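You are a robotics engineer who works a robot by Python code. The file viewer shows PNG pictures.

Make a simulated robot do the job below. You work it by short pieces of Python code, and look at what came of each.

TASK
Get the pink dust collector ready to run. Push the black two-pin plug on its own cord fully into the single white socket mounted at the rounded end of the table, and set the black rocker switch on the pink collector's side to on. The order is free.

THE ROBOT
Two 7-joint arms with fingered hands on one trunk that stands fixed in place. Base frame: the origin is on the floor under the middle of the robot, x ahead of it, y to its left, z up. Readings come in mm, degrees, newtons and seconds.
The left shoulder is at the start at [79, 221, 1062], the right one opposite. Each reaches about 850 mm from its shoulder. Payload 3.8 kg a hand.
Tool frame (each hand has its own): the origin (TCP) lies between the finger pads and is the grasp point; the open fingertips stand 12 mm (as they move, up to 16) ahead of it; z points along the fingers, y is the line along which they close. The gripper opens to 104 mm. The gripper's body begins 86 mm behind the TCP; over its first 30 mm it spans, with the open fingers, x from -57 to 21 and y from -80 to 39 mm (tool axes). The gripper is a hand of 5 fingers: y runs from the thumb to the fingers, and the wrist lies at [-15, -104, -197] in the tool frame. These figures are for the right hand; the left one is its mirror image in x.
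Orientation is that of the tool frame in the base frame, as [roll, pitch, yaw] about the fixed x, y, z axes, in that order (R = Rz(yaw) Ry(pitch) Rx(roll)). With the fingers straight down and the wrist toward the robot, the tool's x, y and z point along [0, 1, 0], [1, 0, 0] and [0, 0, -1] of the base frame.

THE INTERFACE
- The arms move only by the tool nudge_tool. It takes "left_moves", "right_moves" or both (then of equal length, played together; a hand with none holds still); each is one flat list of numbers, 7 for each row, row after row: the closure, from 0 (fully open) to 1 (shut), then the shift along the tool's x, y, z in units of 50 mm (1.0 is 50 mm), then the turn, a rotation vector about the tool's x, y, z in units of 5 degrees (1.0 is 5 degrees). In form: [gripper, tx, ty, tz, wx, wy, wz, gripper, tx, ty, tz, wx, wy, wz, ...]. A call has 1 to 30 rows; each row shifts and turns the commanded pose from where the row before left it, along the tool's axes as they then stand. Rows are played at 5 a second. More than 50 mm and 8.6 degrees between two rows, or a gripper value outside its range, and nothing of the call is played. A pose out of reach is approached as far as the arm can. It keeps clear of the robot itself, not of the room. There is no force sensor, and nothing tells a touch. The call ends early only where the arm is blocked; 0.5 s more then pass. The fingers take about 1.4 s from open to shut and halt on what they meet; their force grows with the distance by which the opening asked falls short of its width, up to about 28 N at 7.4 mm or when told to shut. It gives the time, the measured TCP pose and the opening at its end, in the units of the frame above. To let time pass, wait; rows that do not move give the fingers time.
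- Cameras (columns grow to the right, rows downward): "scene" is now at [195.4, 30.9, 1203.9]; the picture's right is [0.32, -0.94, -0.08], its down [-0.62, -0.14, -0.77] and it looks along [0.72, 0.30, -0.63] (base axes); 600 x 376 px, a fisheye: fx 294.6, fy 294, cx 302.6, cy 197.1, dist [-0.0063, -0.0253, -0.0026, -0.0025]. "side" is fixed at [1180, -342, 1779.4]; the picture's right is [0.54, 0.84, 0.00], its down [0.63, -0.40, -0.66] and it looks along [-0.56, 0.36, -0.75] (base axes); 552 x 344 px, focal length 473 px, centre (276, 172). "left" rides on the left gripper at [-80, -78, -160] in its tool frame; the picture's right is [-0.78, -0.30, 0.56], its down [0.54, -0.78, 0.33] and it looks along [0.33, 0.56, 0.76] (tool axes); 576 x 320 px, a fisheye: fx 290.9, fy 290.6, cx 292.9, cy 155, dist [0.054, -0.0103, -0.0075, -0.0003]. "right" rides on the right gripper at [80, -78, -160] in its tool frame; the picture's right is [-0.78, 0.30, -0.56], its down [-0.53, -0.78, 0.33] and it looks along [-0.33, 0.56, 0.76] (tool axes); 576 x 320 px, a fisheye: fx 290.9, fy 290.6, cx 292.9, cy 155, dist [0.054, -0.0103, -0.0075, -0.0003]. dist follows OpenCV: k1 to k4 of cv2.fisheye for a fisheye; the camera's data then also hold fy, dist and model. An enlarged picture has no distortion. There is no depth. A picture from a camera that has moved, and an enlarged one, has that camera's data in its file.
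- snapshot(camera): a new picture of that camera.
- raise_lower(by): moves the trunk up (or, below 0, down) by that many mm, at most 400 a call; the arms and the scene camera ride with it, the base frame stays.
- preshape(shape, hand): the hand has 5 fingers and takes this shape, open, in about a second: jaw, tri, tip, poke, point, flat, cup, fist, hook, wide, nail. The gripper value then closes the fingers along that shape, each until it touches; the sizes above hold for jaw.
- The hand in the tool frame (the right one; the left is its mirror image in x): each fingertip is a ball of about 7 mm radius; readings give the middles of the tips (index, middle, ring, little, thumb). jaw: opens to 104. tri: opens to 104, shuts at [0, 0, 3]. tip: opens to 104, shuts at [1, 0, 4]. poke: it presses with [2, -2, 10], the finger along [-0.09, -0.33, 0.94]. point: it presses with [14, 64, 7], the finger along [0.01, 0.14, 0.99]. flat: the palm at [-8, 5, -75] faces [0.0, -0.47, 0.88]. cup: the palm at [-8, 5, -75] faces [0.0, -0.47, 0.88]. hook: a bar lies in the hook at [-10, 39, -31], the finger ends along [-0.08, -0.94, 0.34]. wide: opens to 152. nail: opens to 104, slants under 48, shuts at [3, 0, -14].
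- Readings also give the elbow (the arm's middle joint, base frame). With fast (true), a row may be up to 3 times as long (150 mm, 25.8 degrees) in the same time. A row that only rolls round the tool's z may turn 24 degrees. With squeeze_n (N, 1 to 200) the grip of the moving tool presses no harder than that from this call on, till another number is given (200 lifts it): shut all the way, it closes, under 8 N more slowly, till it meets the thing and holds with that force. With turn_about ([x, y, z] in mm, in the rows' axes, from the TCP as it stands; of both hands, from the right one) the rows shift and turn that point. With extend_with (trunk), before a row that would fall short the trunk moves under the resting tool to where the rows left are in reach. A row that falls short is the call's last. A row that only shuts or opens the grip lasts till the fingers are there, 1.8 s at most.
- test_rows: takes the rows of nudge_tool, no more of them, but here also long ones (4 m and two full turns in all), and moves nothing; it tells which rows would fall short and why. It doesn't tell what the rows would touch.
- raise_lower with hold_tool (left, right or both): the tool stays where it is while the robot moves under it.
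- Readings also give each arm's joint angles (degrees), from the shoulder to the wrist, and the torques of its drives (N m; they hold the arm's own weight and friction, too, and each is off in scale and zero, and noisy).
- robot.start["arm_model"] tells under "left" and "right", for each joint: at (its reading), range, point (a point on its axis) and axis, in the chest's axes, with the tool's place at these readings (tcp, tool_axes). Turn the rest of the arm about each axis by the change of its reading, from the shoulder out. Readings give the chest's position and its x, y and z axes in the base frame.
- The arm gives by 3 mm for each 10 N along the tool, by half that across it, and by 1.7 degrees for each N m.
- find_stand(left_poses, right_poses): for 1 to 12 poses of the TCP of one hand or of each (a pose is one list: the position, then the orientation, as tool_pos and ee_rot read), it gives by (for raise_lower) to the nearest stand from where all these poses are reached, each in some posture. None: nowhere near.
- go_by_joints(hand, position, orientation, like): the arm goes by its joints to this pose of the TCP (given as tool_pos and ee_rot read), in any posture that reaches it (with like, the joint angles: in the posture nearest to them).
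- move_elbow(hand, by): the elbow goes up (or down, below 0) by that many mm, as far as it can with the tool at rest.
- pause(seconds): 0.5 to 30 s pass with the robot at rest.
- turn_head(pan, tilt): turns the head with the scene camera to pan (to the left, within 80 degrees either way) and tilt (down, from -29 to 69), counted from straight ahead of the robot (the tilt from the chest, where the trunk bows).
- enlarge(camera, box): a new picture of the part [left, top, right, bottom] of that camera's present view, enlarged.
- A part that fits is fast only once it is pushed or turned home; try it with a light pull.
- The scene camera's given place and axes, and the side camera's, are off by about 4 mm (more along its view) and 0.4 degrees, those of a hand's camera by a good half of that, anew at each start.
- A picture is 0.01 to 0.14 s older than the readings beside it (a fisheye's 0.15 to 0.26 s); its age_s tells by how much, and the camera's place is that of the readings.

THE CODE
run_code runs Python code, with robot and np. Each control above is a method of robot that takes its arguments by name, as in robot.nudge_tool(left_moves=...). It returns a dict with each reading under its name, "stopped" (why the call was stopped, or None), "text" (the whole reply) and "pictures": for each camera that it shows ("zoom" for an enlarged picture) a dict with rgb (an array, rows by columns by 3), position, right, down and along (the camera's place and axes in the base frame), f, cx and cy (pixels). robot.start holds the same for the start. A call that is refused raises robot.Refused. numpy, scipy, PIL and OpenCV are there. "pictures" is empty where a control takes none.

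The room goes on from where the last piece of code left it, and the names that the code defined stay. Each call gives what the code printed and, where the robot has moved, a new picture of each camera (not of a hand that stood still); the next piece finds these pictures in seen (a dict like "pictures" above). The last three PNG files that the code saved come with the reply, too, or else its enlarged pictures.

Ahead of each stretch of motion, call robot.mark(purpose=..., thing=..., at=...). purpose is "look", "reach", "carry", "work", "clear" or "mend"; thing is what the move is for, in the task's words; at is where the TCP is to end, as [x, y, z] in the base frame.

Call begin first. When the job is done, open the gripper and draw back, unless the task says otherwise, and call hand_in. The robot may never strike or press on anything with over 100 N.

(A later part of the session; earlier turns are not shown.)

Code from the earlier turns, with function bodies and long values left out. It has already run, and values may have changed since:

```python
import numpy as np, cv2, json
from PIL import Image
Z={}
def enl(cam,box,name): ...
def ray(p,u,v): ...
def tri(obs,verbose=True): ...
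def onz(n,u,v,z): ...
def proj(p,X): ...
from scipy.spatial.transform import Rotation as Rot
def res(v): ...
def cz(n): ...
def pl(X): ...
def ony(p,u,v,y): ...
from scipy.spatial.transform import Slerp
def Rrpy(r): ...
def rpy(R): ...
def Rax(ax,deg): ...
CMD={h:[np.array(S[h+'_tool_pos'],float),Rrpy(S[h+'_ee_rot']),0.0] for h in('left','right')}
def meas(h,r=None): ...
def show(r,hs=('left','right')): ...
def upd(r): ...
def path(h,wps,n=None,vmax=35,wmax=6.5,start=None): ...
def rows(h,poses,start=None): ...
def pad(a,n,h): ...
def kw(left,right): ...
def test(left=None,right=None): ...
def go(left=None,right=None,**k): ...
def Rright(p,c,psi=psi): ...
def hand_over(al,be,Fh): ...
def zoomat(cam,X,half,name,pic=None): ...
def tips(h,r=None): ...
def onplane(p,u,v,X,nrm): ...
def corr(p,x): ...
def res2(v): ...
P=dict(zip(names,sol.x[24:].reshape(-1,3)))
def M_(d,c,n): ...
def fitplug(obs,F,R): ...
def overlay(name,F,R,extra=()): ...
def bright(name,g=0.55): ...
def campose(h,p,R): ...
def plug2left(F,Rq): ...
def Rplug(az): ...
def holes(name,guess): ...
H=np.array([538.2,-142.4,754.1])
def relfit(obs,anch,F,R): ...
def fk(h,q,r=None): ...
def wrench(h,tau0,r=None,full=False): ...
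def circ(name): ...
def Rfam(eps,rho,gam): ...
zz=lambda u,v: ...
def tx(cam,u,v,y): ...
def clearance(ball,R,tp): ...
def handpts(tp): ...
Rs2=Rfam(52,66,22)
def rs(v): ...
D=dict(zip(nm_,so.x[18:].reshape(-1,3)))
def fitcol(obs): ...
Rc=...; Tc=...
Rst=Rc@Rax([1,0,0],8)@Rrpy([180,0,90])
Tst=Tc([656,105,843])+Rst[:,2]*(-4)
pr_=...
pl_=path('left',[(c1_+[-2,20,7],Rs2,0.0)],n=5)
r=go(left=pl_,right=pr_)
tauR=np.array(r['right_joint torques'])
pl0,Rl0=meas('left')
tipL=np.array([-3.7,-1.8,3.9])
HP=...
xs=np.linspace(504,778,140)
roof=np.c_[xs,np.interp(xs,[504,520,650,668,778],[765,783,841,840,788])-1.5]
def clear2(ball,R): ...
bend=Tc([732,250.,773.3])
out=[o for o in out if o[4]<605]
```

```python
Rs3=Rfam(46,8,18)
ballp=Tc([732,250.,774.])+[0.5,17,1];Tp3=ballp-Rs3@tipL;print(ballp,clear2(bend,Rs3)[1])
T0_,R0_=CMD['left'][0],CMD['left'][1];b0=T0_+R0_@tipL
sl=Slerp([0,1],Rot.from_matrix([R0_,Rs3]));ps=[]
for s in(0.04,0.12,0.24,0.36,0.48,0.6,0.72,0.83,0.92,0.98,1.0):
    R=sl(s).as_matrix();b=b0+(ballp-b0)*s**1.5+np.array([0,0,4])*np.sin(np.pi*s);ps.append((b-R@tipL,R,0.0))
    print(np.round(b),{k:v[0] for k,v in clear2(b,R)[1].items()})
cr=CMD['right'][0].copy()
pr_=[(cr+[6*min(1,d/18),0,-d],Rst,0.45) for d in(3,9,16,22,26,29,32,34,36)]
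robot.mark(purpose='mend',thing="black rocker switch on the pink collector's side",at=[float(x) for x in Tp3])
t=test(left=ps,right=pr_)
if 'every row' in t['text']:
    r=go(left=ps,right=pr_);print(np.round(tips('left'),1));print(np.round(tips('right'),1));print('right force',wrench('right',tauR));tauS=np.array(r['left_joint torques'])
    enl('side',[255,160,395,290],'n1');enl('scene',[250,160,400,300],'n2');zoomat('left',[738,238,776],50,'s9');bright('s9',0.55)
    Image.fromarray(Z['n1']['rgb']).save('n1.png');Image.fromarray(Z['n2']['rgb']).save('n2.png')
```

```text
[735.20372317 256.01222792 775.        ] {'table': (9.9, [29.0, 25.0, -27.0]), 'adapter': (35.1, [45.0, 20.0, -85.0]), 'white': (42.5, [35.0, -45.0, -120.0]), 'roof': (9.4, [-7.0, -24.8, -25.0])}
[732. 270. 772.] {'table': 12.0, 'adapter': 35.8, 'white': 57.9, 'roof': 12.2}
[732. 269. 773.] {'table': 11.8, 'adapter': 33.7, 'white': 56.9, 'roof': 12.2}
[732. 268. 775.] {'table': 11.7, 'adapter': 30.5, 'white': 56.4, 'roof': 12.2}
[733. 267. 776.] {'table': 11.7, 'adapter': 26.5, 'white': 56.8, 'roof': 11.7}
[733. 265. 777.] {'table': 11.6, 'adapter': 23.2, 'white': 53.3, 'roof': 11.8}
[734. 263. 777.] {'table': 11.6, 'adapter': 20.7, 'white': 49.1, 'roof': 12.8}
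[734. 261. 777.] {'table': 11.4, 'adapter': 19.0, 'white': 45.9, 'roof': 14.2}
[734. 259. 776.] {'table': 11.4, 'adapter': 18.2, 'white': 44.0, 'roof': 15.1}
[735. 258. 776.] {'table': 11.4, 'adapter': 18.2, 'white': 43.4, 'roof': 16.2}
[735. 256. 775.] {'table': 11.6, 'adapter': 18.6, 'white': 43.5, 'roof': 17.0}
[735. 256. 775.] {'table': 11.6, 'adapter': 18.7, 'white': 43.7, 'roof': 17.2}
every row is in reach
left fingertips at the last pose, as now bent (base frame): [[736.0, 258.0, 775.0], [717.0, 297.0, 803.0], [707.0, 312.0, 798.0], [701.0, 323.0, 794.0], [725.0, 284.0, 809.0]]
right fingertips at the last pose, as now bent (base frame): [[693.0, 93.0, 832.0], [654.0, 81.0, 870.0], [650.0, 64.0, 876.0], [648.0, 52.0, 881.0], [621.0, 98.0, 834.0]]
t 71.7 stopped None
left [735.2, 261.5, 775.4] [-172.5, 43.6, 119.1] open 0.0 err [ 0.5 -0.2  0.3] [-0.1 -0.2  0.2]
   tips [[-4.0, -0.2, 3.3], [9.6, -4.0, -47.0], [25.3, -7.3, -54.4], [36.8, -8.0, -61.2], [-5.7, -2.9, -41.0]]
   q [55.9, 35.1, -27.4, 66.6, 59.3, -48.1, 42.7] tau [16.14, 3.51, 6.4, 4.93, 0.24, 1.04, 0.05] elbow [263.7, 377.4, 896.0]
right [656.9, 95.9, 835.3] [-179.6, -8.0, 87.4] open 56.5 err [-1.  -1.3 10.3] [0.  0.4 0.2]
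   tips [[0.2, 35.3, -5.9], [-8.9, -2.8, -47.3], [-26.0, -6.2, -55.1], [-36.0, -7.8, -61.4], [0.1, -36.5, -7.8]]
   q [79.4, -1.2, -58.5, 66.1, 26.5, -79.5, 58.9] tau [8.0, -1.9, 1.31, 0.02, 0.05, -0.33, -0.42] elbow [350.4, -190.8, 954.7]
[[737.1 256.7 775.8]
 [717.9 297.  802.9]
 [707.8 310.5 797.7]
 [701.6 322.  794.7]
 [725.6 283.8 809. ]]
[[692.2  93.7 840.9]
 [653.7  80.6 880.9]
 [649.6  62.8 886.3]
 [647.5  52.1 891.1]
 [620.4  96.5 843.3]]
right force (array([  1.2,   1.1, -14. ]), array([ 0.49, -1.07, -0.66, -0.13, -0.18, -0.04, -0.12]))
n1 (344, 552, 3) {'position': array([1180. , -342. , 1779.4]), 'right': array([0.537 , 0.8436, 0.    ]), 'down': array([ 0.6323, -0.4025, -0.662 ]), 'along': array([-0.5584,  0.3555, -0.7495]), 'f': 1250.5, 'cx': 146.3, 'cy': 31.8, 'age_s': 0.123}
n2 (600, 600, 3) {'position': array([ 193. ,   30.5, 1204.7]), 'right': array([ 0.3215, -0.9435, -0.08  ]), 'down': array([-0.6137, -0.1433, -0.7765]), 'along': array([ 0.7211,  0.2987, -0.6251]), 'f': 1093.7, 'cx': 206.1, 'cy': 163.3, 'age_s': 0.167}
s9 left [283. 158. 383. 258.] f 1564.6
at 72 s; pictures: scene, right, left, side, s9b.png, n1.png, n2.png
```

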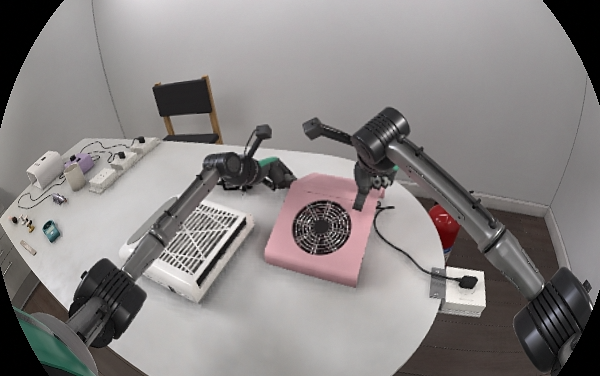

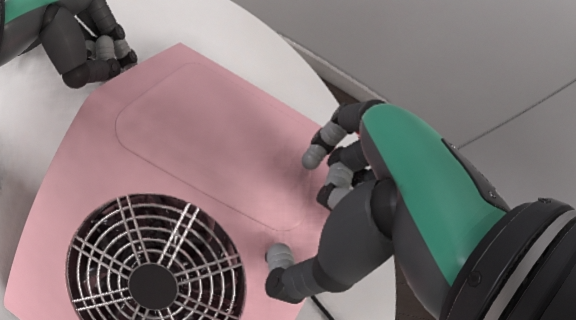

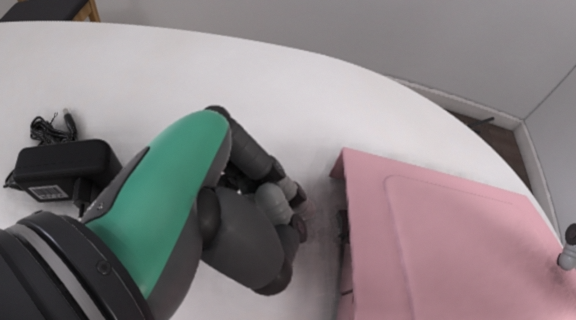

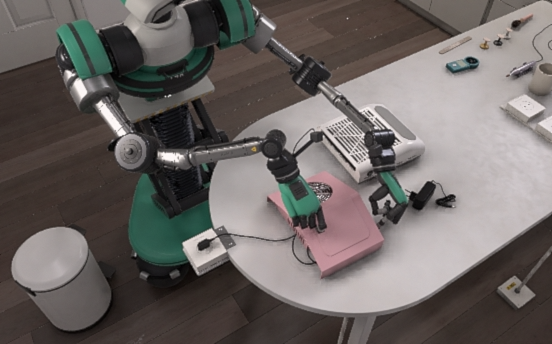

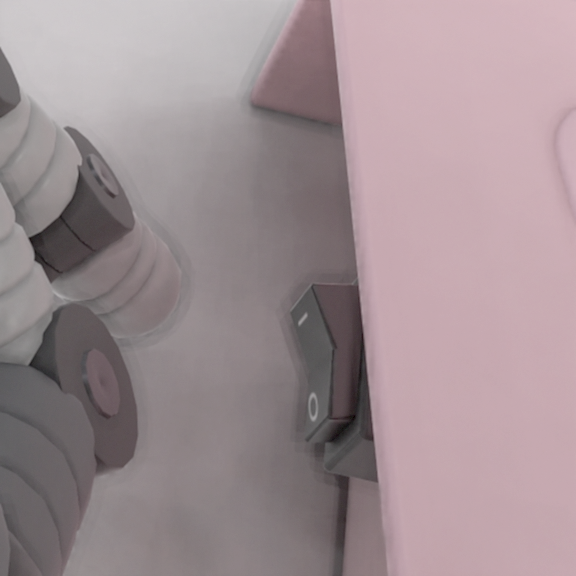

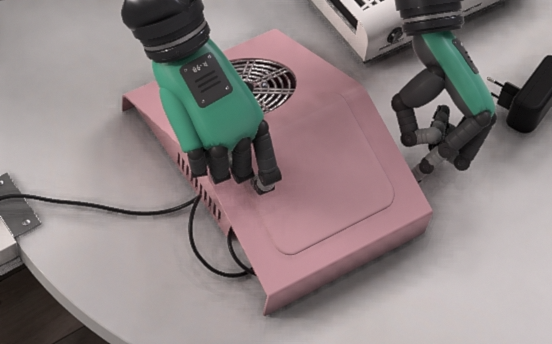

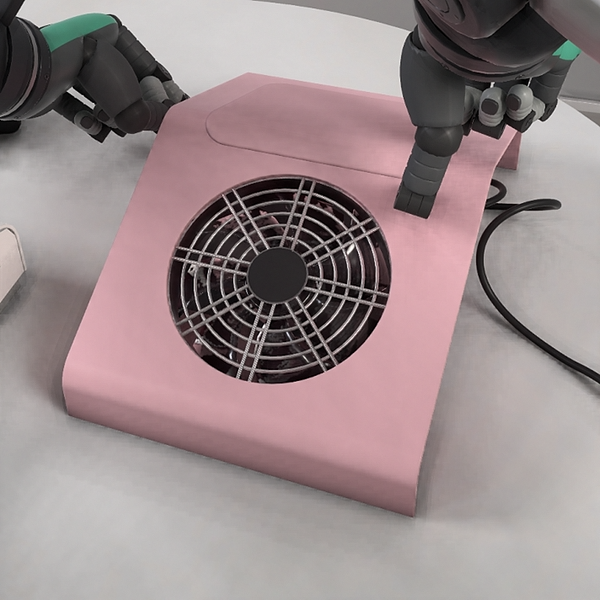

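```python
pl0,Rl0=meas('left')
Tc,Rc=fitcol([('n1','cRT',268,294),('n1','cLT',431.5,211.5),('n2','cLT',246,72),('n1','cFR',123,111),('n2','cFR',414,517),('n2','hub',278,275)])
E={}
for k,uv in dict(Itop=(314,285),Ibot=(292,313),Mtop=(333,348),Otop=(329,418),Omark=(313,407),Imark=(303,319),foot=(250,102)).items():
    E[k]=onz(cz('s9'),*uv,D[k][2]);print(k,np.round(Tc(D[k]),1),np.round(E[k],1))
print('ball',np.round(pl0+Rl0@tipL,1),np.round(proj(cz('s9'),pl0+Rl0@tipL)),np.round(onz(cz('s9'),136,291,775.5),1))
```

```text
[-1.82 -4.65 -3.02] [ 0.2 -0.6  1.3  0.   1.4  1.6 -1.2  0.3  0.2 -0.7 -1.   0.2]
Itop [736.6 234.1 777.4] [738.2 232.9 777.4]
Ibot [736.5 234.2 768.1] [738.1 233.  768.1]
Mtop [728.9 231.1 777.6] [730.4 230.4 777.6]
Otop [720.3 231.4 777.7] [721.6 230.6 777.7]
Omark [722.9 232.2 772.9] [724.4 231.2 772.9]
Imark [733.9 233.8 772.6] [735.6 232.8 772.6]
foot [777.2 237.4 750. ] [778.9 236.  750. ]
ball [735.7 255.9 775.3] [128. 276.] [733.9 254.8 775.5]
at 72 s; pictures: none, as the robot has not moved
```

```python
c1_=CMD['left'][0].copy()
robot.mark(purpose='work',thing="black rocker switch on the pink collector's side",at=[float(x) for x in c1_+[1.0,-22.5,-1.3]])
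ps=[(c1_+[1.2*min(1,d/10)-0.02*max(0,d-10),-d,-1.3*min(1,d/10)],Rs3,0.0) for d in(3,8,13,16.5,19,21,22.5)]
r=go(left=ps);print(np.round(tips('left'),1));print(wrench('left',tauS))
zoomat('side',[740,245,790],30,'m2');zoomat('scene',P['hub'],30,'k3');zoomat('left',[740,238,776],45,'s9');bright('s9',0.55)
print(proj(cz('s9'),E['foot']),proj(cz('s9'),E['Itop']),proj(cz('s9'),E['Mtop']),proj(cz('m2'),Tc(D['top'])))
Image.fromarray(Z['m2']['rgb']).save('m2.png');Image.fromarray(Z['k3']['rgb']).save('k3.png')
```

```text
t 73.4 stopped None
left [734.5, 240.3, 774.9] [-172.5, 43.5, 119.1] open 0.0 err [-1.2  1.1  1.1] [ 0.  -0.1  0.2]
   tips [[-2.2, 1.7, 2.5], [9.6, -4.0, -47.0], [25.3, -7.3, -54.4], [36.8, -8.0, -61.2], [-5.7, -2.9, -41.0]]
   q [55.8, 33.8, -28.3, 68.3, 56.0, -48.1, 46.4] tau [14.94, 2.8, 5.88, 5.47, 0.53, 0.89, 0.05] elbow [266.0, 373.1, 894.6]
[[737.4 237.9 774.5]
 [717.2 275.8 802.5]
 [707.1 289.3 797.3]
 [700.9 300.8 794.3]
 [724.9 262.6 808.6]]
(array([-1.1, -1.5, -0.3]), array([-0.7 ,  0.24,  0.11,  0.16,  0.04,  0.07,  0.01]))
m2 side [348. 198. 408. 258.] f 2709.4
k3 scene [290. 194. 350. 254.] f 2238.3
s9 left [257. 157. 347. 247.] f 1785.7
[293.66705796 101.16326016] [330.83609187 306.17668525] [348.11284148 378.01912866] [313.3986971  242.16117491]
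at 74 s; pictures: scene, left, side, s9b.png, m2.png, k3.png
```

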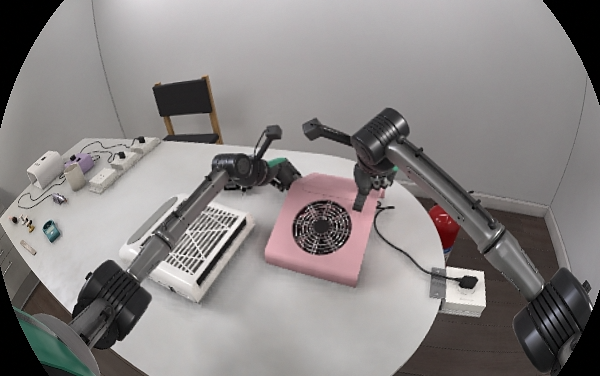

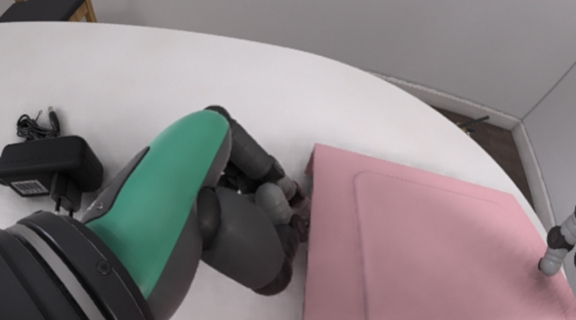

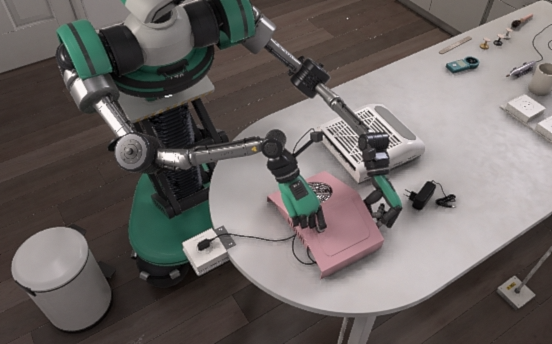

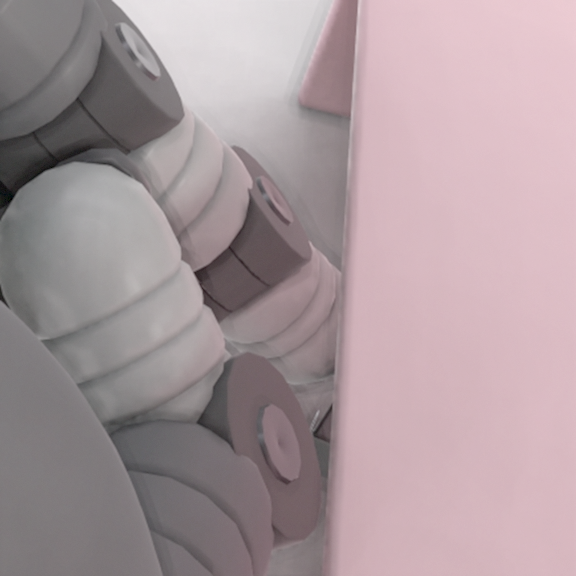

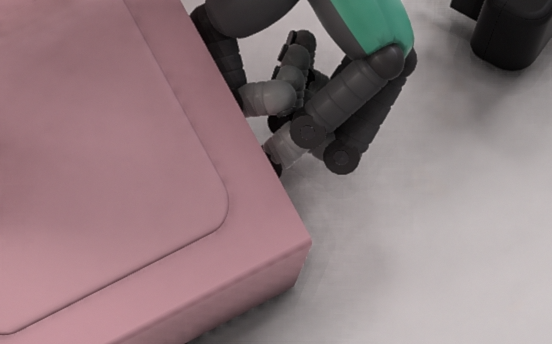

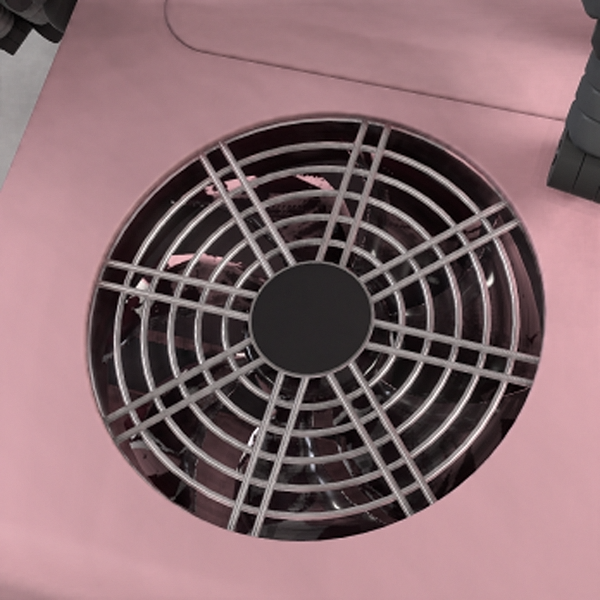

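```python
c1_=CMD['left'][0].copy()
robot.mark(purpose='clear',thing="black rocker switch on the pink collector's side",at=[float(x) for x in c1_+[-3,36,16]])
r=go(left=path('left',[(c1_+[0,14,2],Rs3,0.0),(c1_+[-3,36,16],Rs3,0.0)],n=5))
zoomat('scene',Tc(P['hub']),30,'k4');zoomat('left',[731,232,774],26,'s9');bright('s9',0.55)
```

```text
t 76.1 stopped None
left [731.2, 274.2, 791.3] [-172.4, 43.6, 119.1] open 0.0 err [-1.5 -1.   1.5] [-0.1 -0.1  0.1]
   tips [[-2.7, 0.4, 3.3], [9.6, -4.0, -47.0], [25.3, -7.3, -54.4], [36.8, -8.0, -61.2], [-5.7, -2.9, -41.0]]
   q [56.3, 36.6, -26.0, 67.7, 60.3, -50.3, 42.2] tau [15.31, 4.27, 6.49, 5.12, 0.16, 1.11, 0.1] elbow [262.2, 385.5, 898.3]
k4 scene [292. 195. 352. 255.] f 2238.3
s9 left [322. 202. 374. 254.] f 2148.7
at 76 s; pictures: scene, left, side, k4.png, s9.png, s9b.png
```

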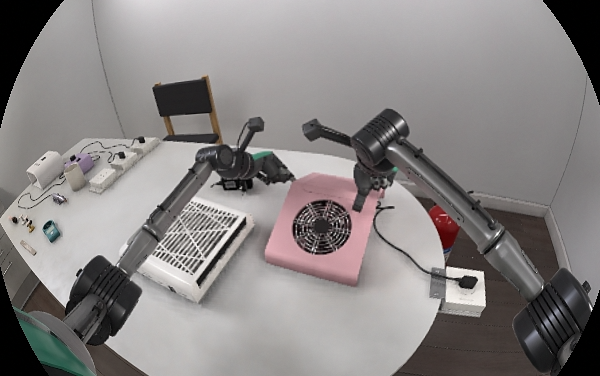

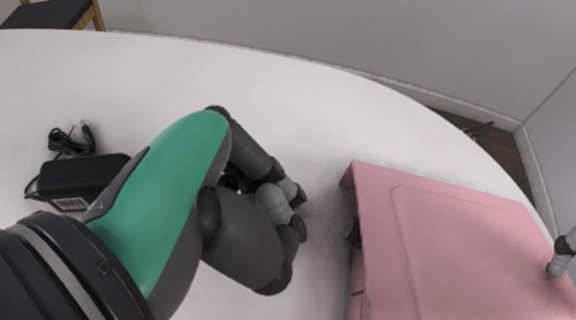

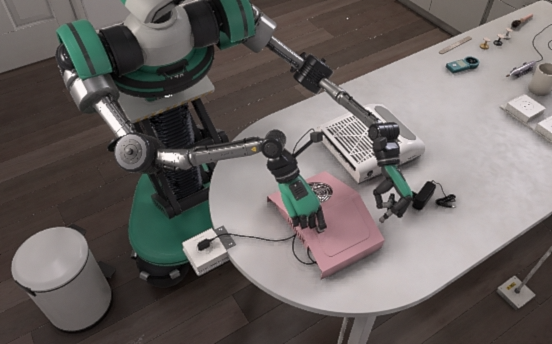

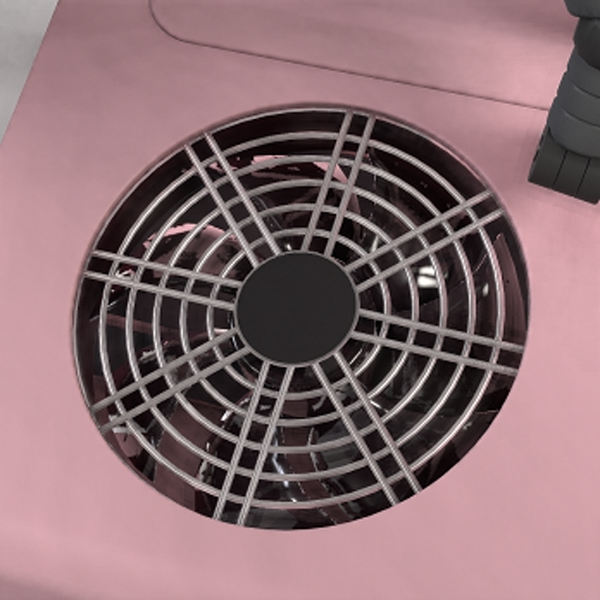

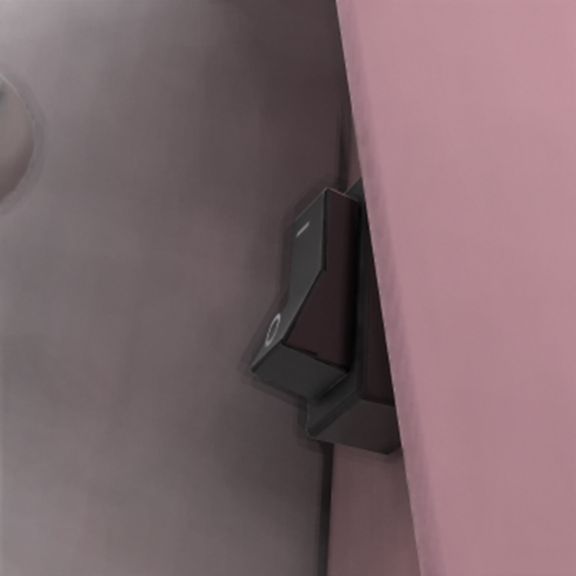

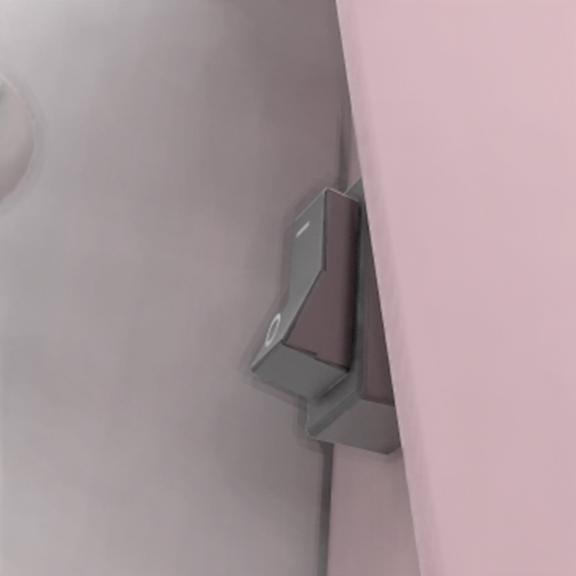

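```python
cr=CMD['right'][0].copy();c1_=CMD['left'][0].copy()
TR=np.array([600,-60,950.]);TL=np.array([620,335,940.]);Rdown=Rrpy([180,0,90])
robot.mark(purpose='clear',thing='pink dust collector',at=[float(x) for x in TR])
pr_=[(cr+[0,0,d],Rst,0.45) for d in(6,16,32)]+path('right',[(cr+[-14,-35,85],Rst,0.3),(TR,Rst,0.0)],start=[cr+[0,0,32],Rst,0.45],n=8)
sl=Slerp([0,1],Rot.from_matrix([Rs3,Rdown]))
pl_=path('left',[(c1_+[-15,15,65],sl(0.15).as_matrix(),0.0),(TL,sl(0.6).as_matrix(),0.0)],n=11)
t=test(left=pl_,right=pr_)
if 'every row' in t['text']:
    r=go(left=pl_,right=pr_)
    r=upd(robot.preshape(shape='jaw',hand='left'));show(r)
    enl('side',[255,160,395,290],'n1');enl('scene',[250,160,400,300],'n2')
    zoomat('scene',H+[0,0,8],25,'g2');zoomat('side',H+[0,0,8],20,'g4');zoomat('left',[731,232,774],26,'s9')
    bright('g4',0.6);bright('s9',0.55);Image.fromarray(Z['n1']['rgb']).save('n1.png')
```

```text
every row is in reach
left fingertips at the last pose, as now bent (base frame): [[620.0, 332.0, 938.0], [612.0, 358.0, 982.0], [606.0, 375.0, 985.0], [602.0, 388.0, 987.0], [616.0, 342.0, 981.0]]
right fingertips at the last pose, as now bent (base frame): [[635.0, -64.0, 956.0], [596.0, -76.0, 995.0], [592.0, -93.0, 1000.0], [590.0, -105.0, 1006.0], [564.0, -61.0, 958.0]]
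t 79.8 stopped None
left [619.3, 334.6, 939.8] [-179.9, 17.5, 100.0] open 0.0 err [-0.7 -0.4 -0.2] [0.2 0.1 0. ]
   tips [[-2.7, 0.4, 3.3], [9.6, -4.0, -47.0], [25.3, -7.3, -54.4], [36.8, -8.0, -61.2], [-5.7, -2.9, -41.0]]
   q [63.2, 58.8, -25.3, 95.4, 64.9, -78.3, 35.1] tau [12.76, 5.51, 8.36, 1.89, -0.05, 0.88, 0.09] elbow [217.5, 464.9, 976.0]
right [600.3, -61.0, 949.1] [-180.0, -7.9, 87.4] open 90.1 err [ 0.3 -1.  -0.9] [-0.1  0.   0.1]
   tips [[0.8, 58.5, 1.8], [-8.9, -2.8, -47.3], [-26.0, -6.2, -55.1], [-36.0, -7.8, -61.4], [-0.3, -58.4, 2.1]]
   q [78.3, 24.5, -45.1, 101.2, 39.6, -98.9, 54.3] tau [14.7, -0.99, 6.63, 2.39, -0.41, 0.68, -0.2] elbow [333.3, -322.2, 962.1]
t 80.7 stopped None
left [619.4, 334.6, 939.5] [-179.9, 17.5, 100.0] open 96.4 err [-0.6 -0.4 -0.5] [0.2 0.1 0. ]
   tips [[-5.8, 52.2, 5.5], [10.9, 54.9, 4.2], [28.4, 48.7, 2.5], [41.7, 47.2, -13.3], [-0.7, -56.6, 2.1]]
   q [63.2, 58.8, -25.3, 95.4, 65.0, -78.3, 35.1] tau [13.4, 5.21, 8.66, 1.79, -0.11, 0.98, 0.08] elbow [217.5, 464.9, 976.0]
right [600.4, -61.0, 948.9] [-180.0, -7.9, 87.4] open 90.1 err [ 0.4 -1.  -1.1] [-0.1  0.   0.1]
   tips [[0.8, 58.5, 1.8], [-8.9, -2.8, -47.3], [-26.0, -6.2, -55.1], [-36.0, -7.8, -61.4], [-0.3, -58.4, 2.1]]
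   q [78.3, 24.5, -45.1, 101.2, 39.6, -98.9, 54.3] tau [14.59, -0.72, 6.13, 2.31, -0.42, 0.64, -0.18] elbow [333.3, -322.2, 962.1]
n1 (344, 552, 3) {'position': array([1180. , -342. , 1779.4]), 'right': array([0.537 , 0.8436, 0.    ]), 'down': array([ 0.6323, -0.4025, -0.662 ]), 'along': array([-0.5584,  0.3555, -0.7495]), 'f': 1250.5, 'cx': 146.3, 'cy': 31.8, 'age_s': 0.122}
n2 (600, 600, 3) {'position': array([ 195.1,   30.9, 1204.4]), 'right': array([ 0.3214, -0.9435, -0.0803]), 'down': array([-0.6151, -0.1436, -0.7753]), 'along': array([ 0.72  ,  0.2985, -0.6265]), 'f': 1093.7, 'cx': 206.1, 'cy': 163.3, 'age_s': 0.162}
g2 scene [443. 256. 493. 306.] f 2077.1
g4 side [186. 226. 226. 266.] f 4064.1
s9 left [371. 125. 423. 177.] f 2148.7
at 82 s; pictures: scene, right, left, side, g4b.png, s9b.png, n1.png
```

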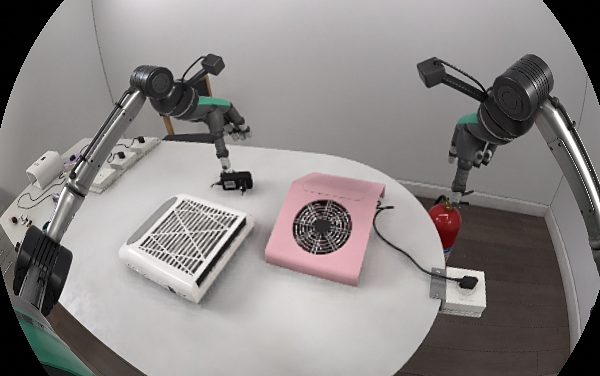

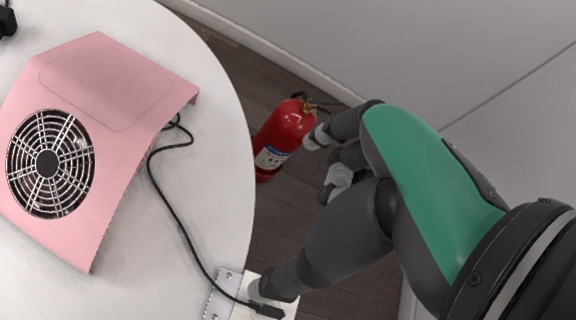

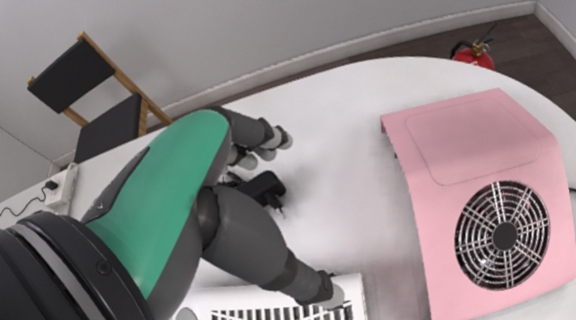

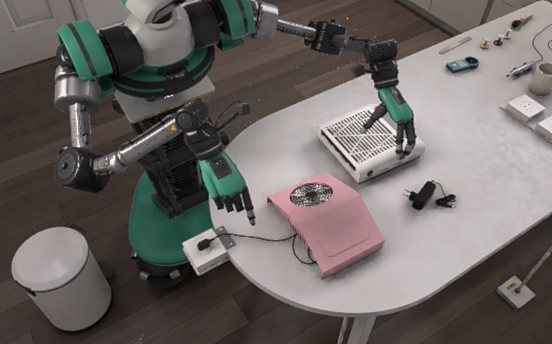

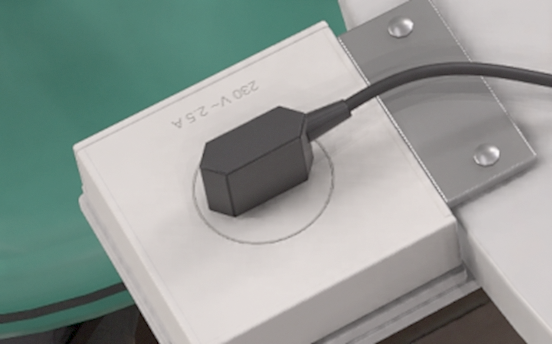

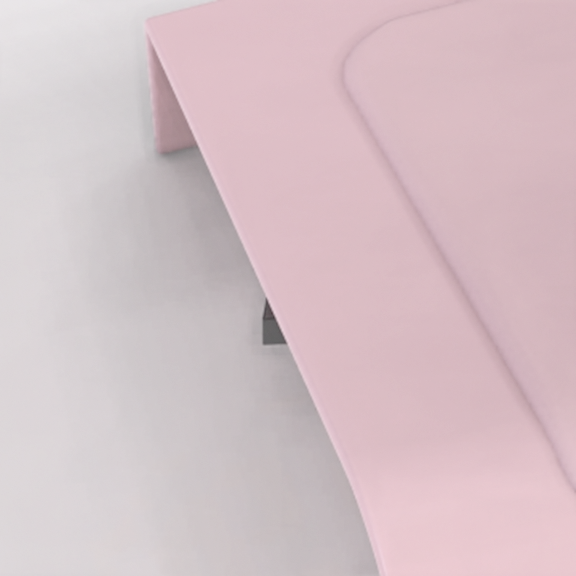

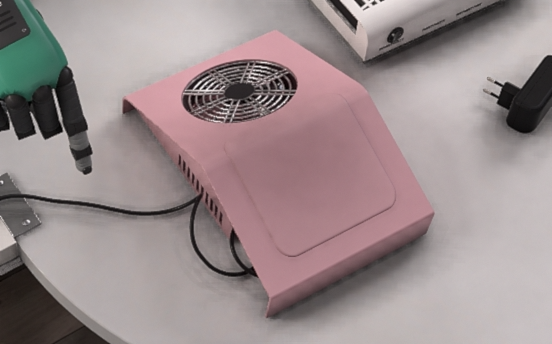

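Request:
hand_in()

```text
Handed in.
```

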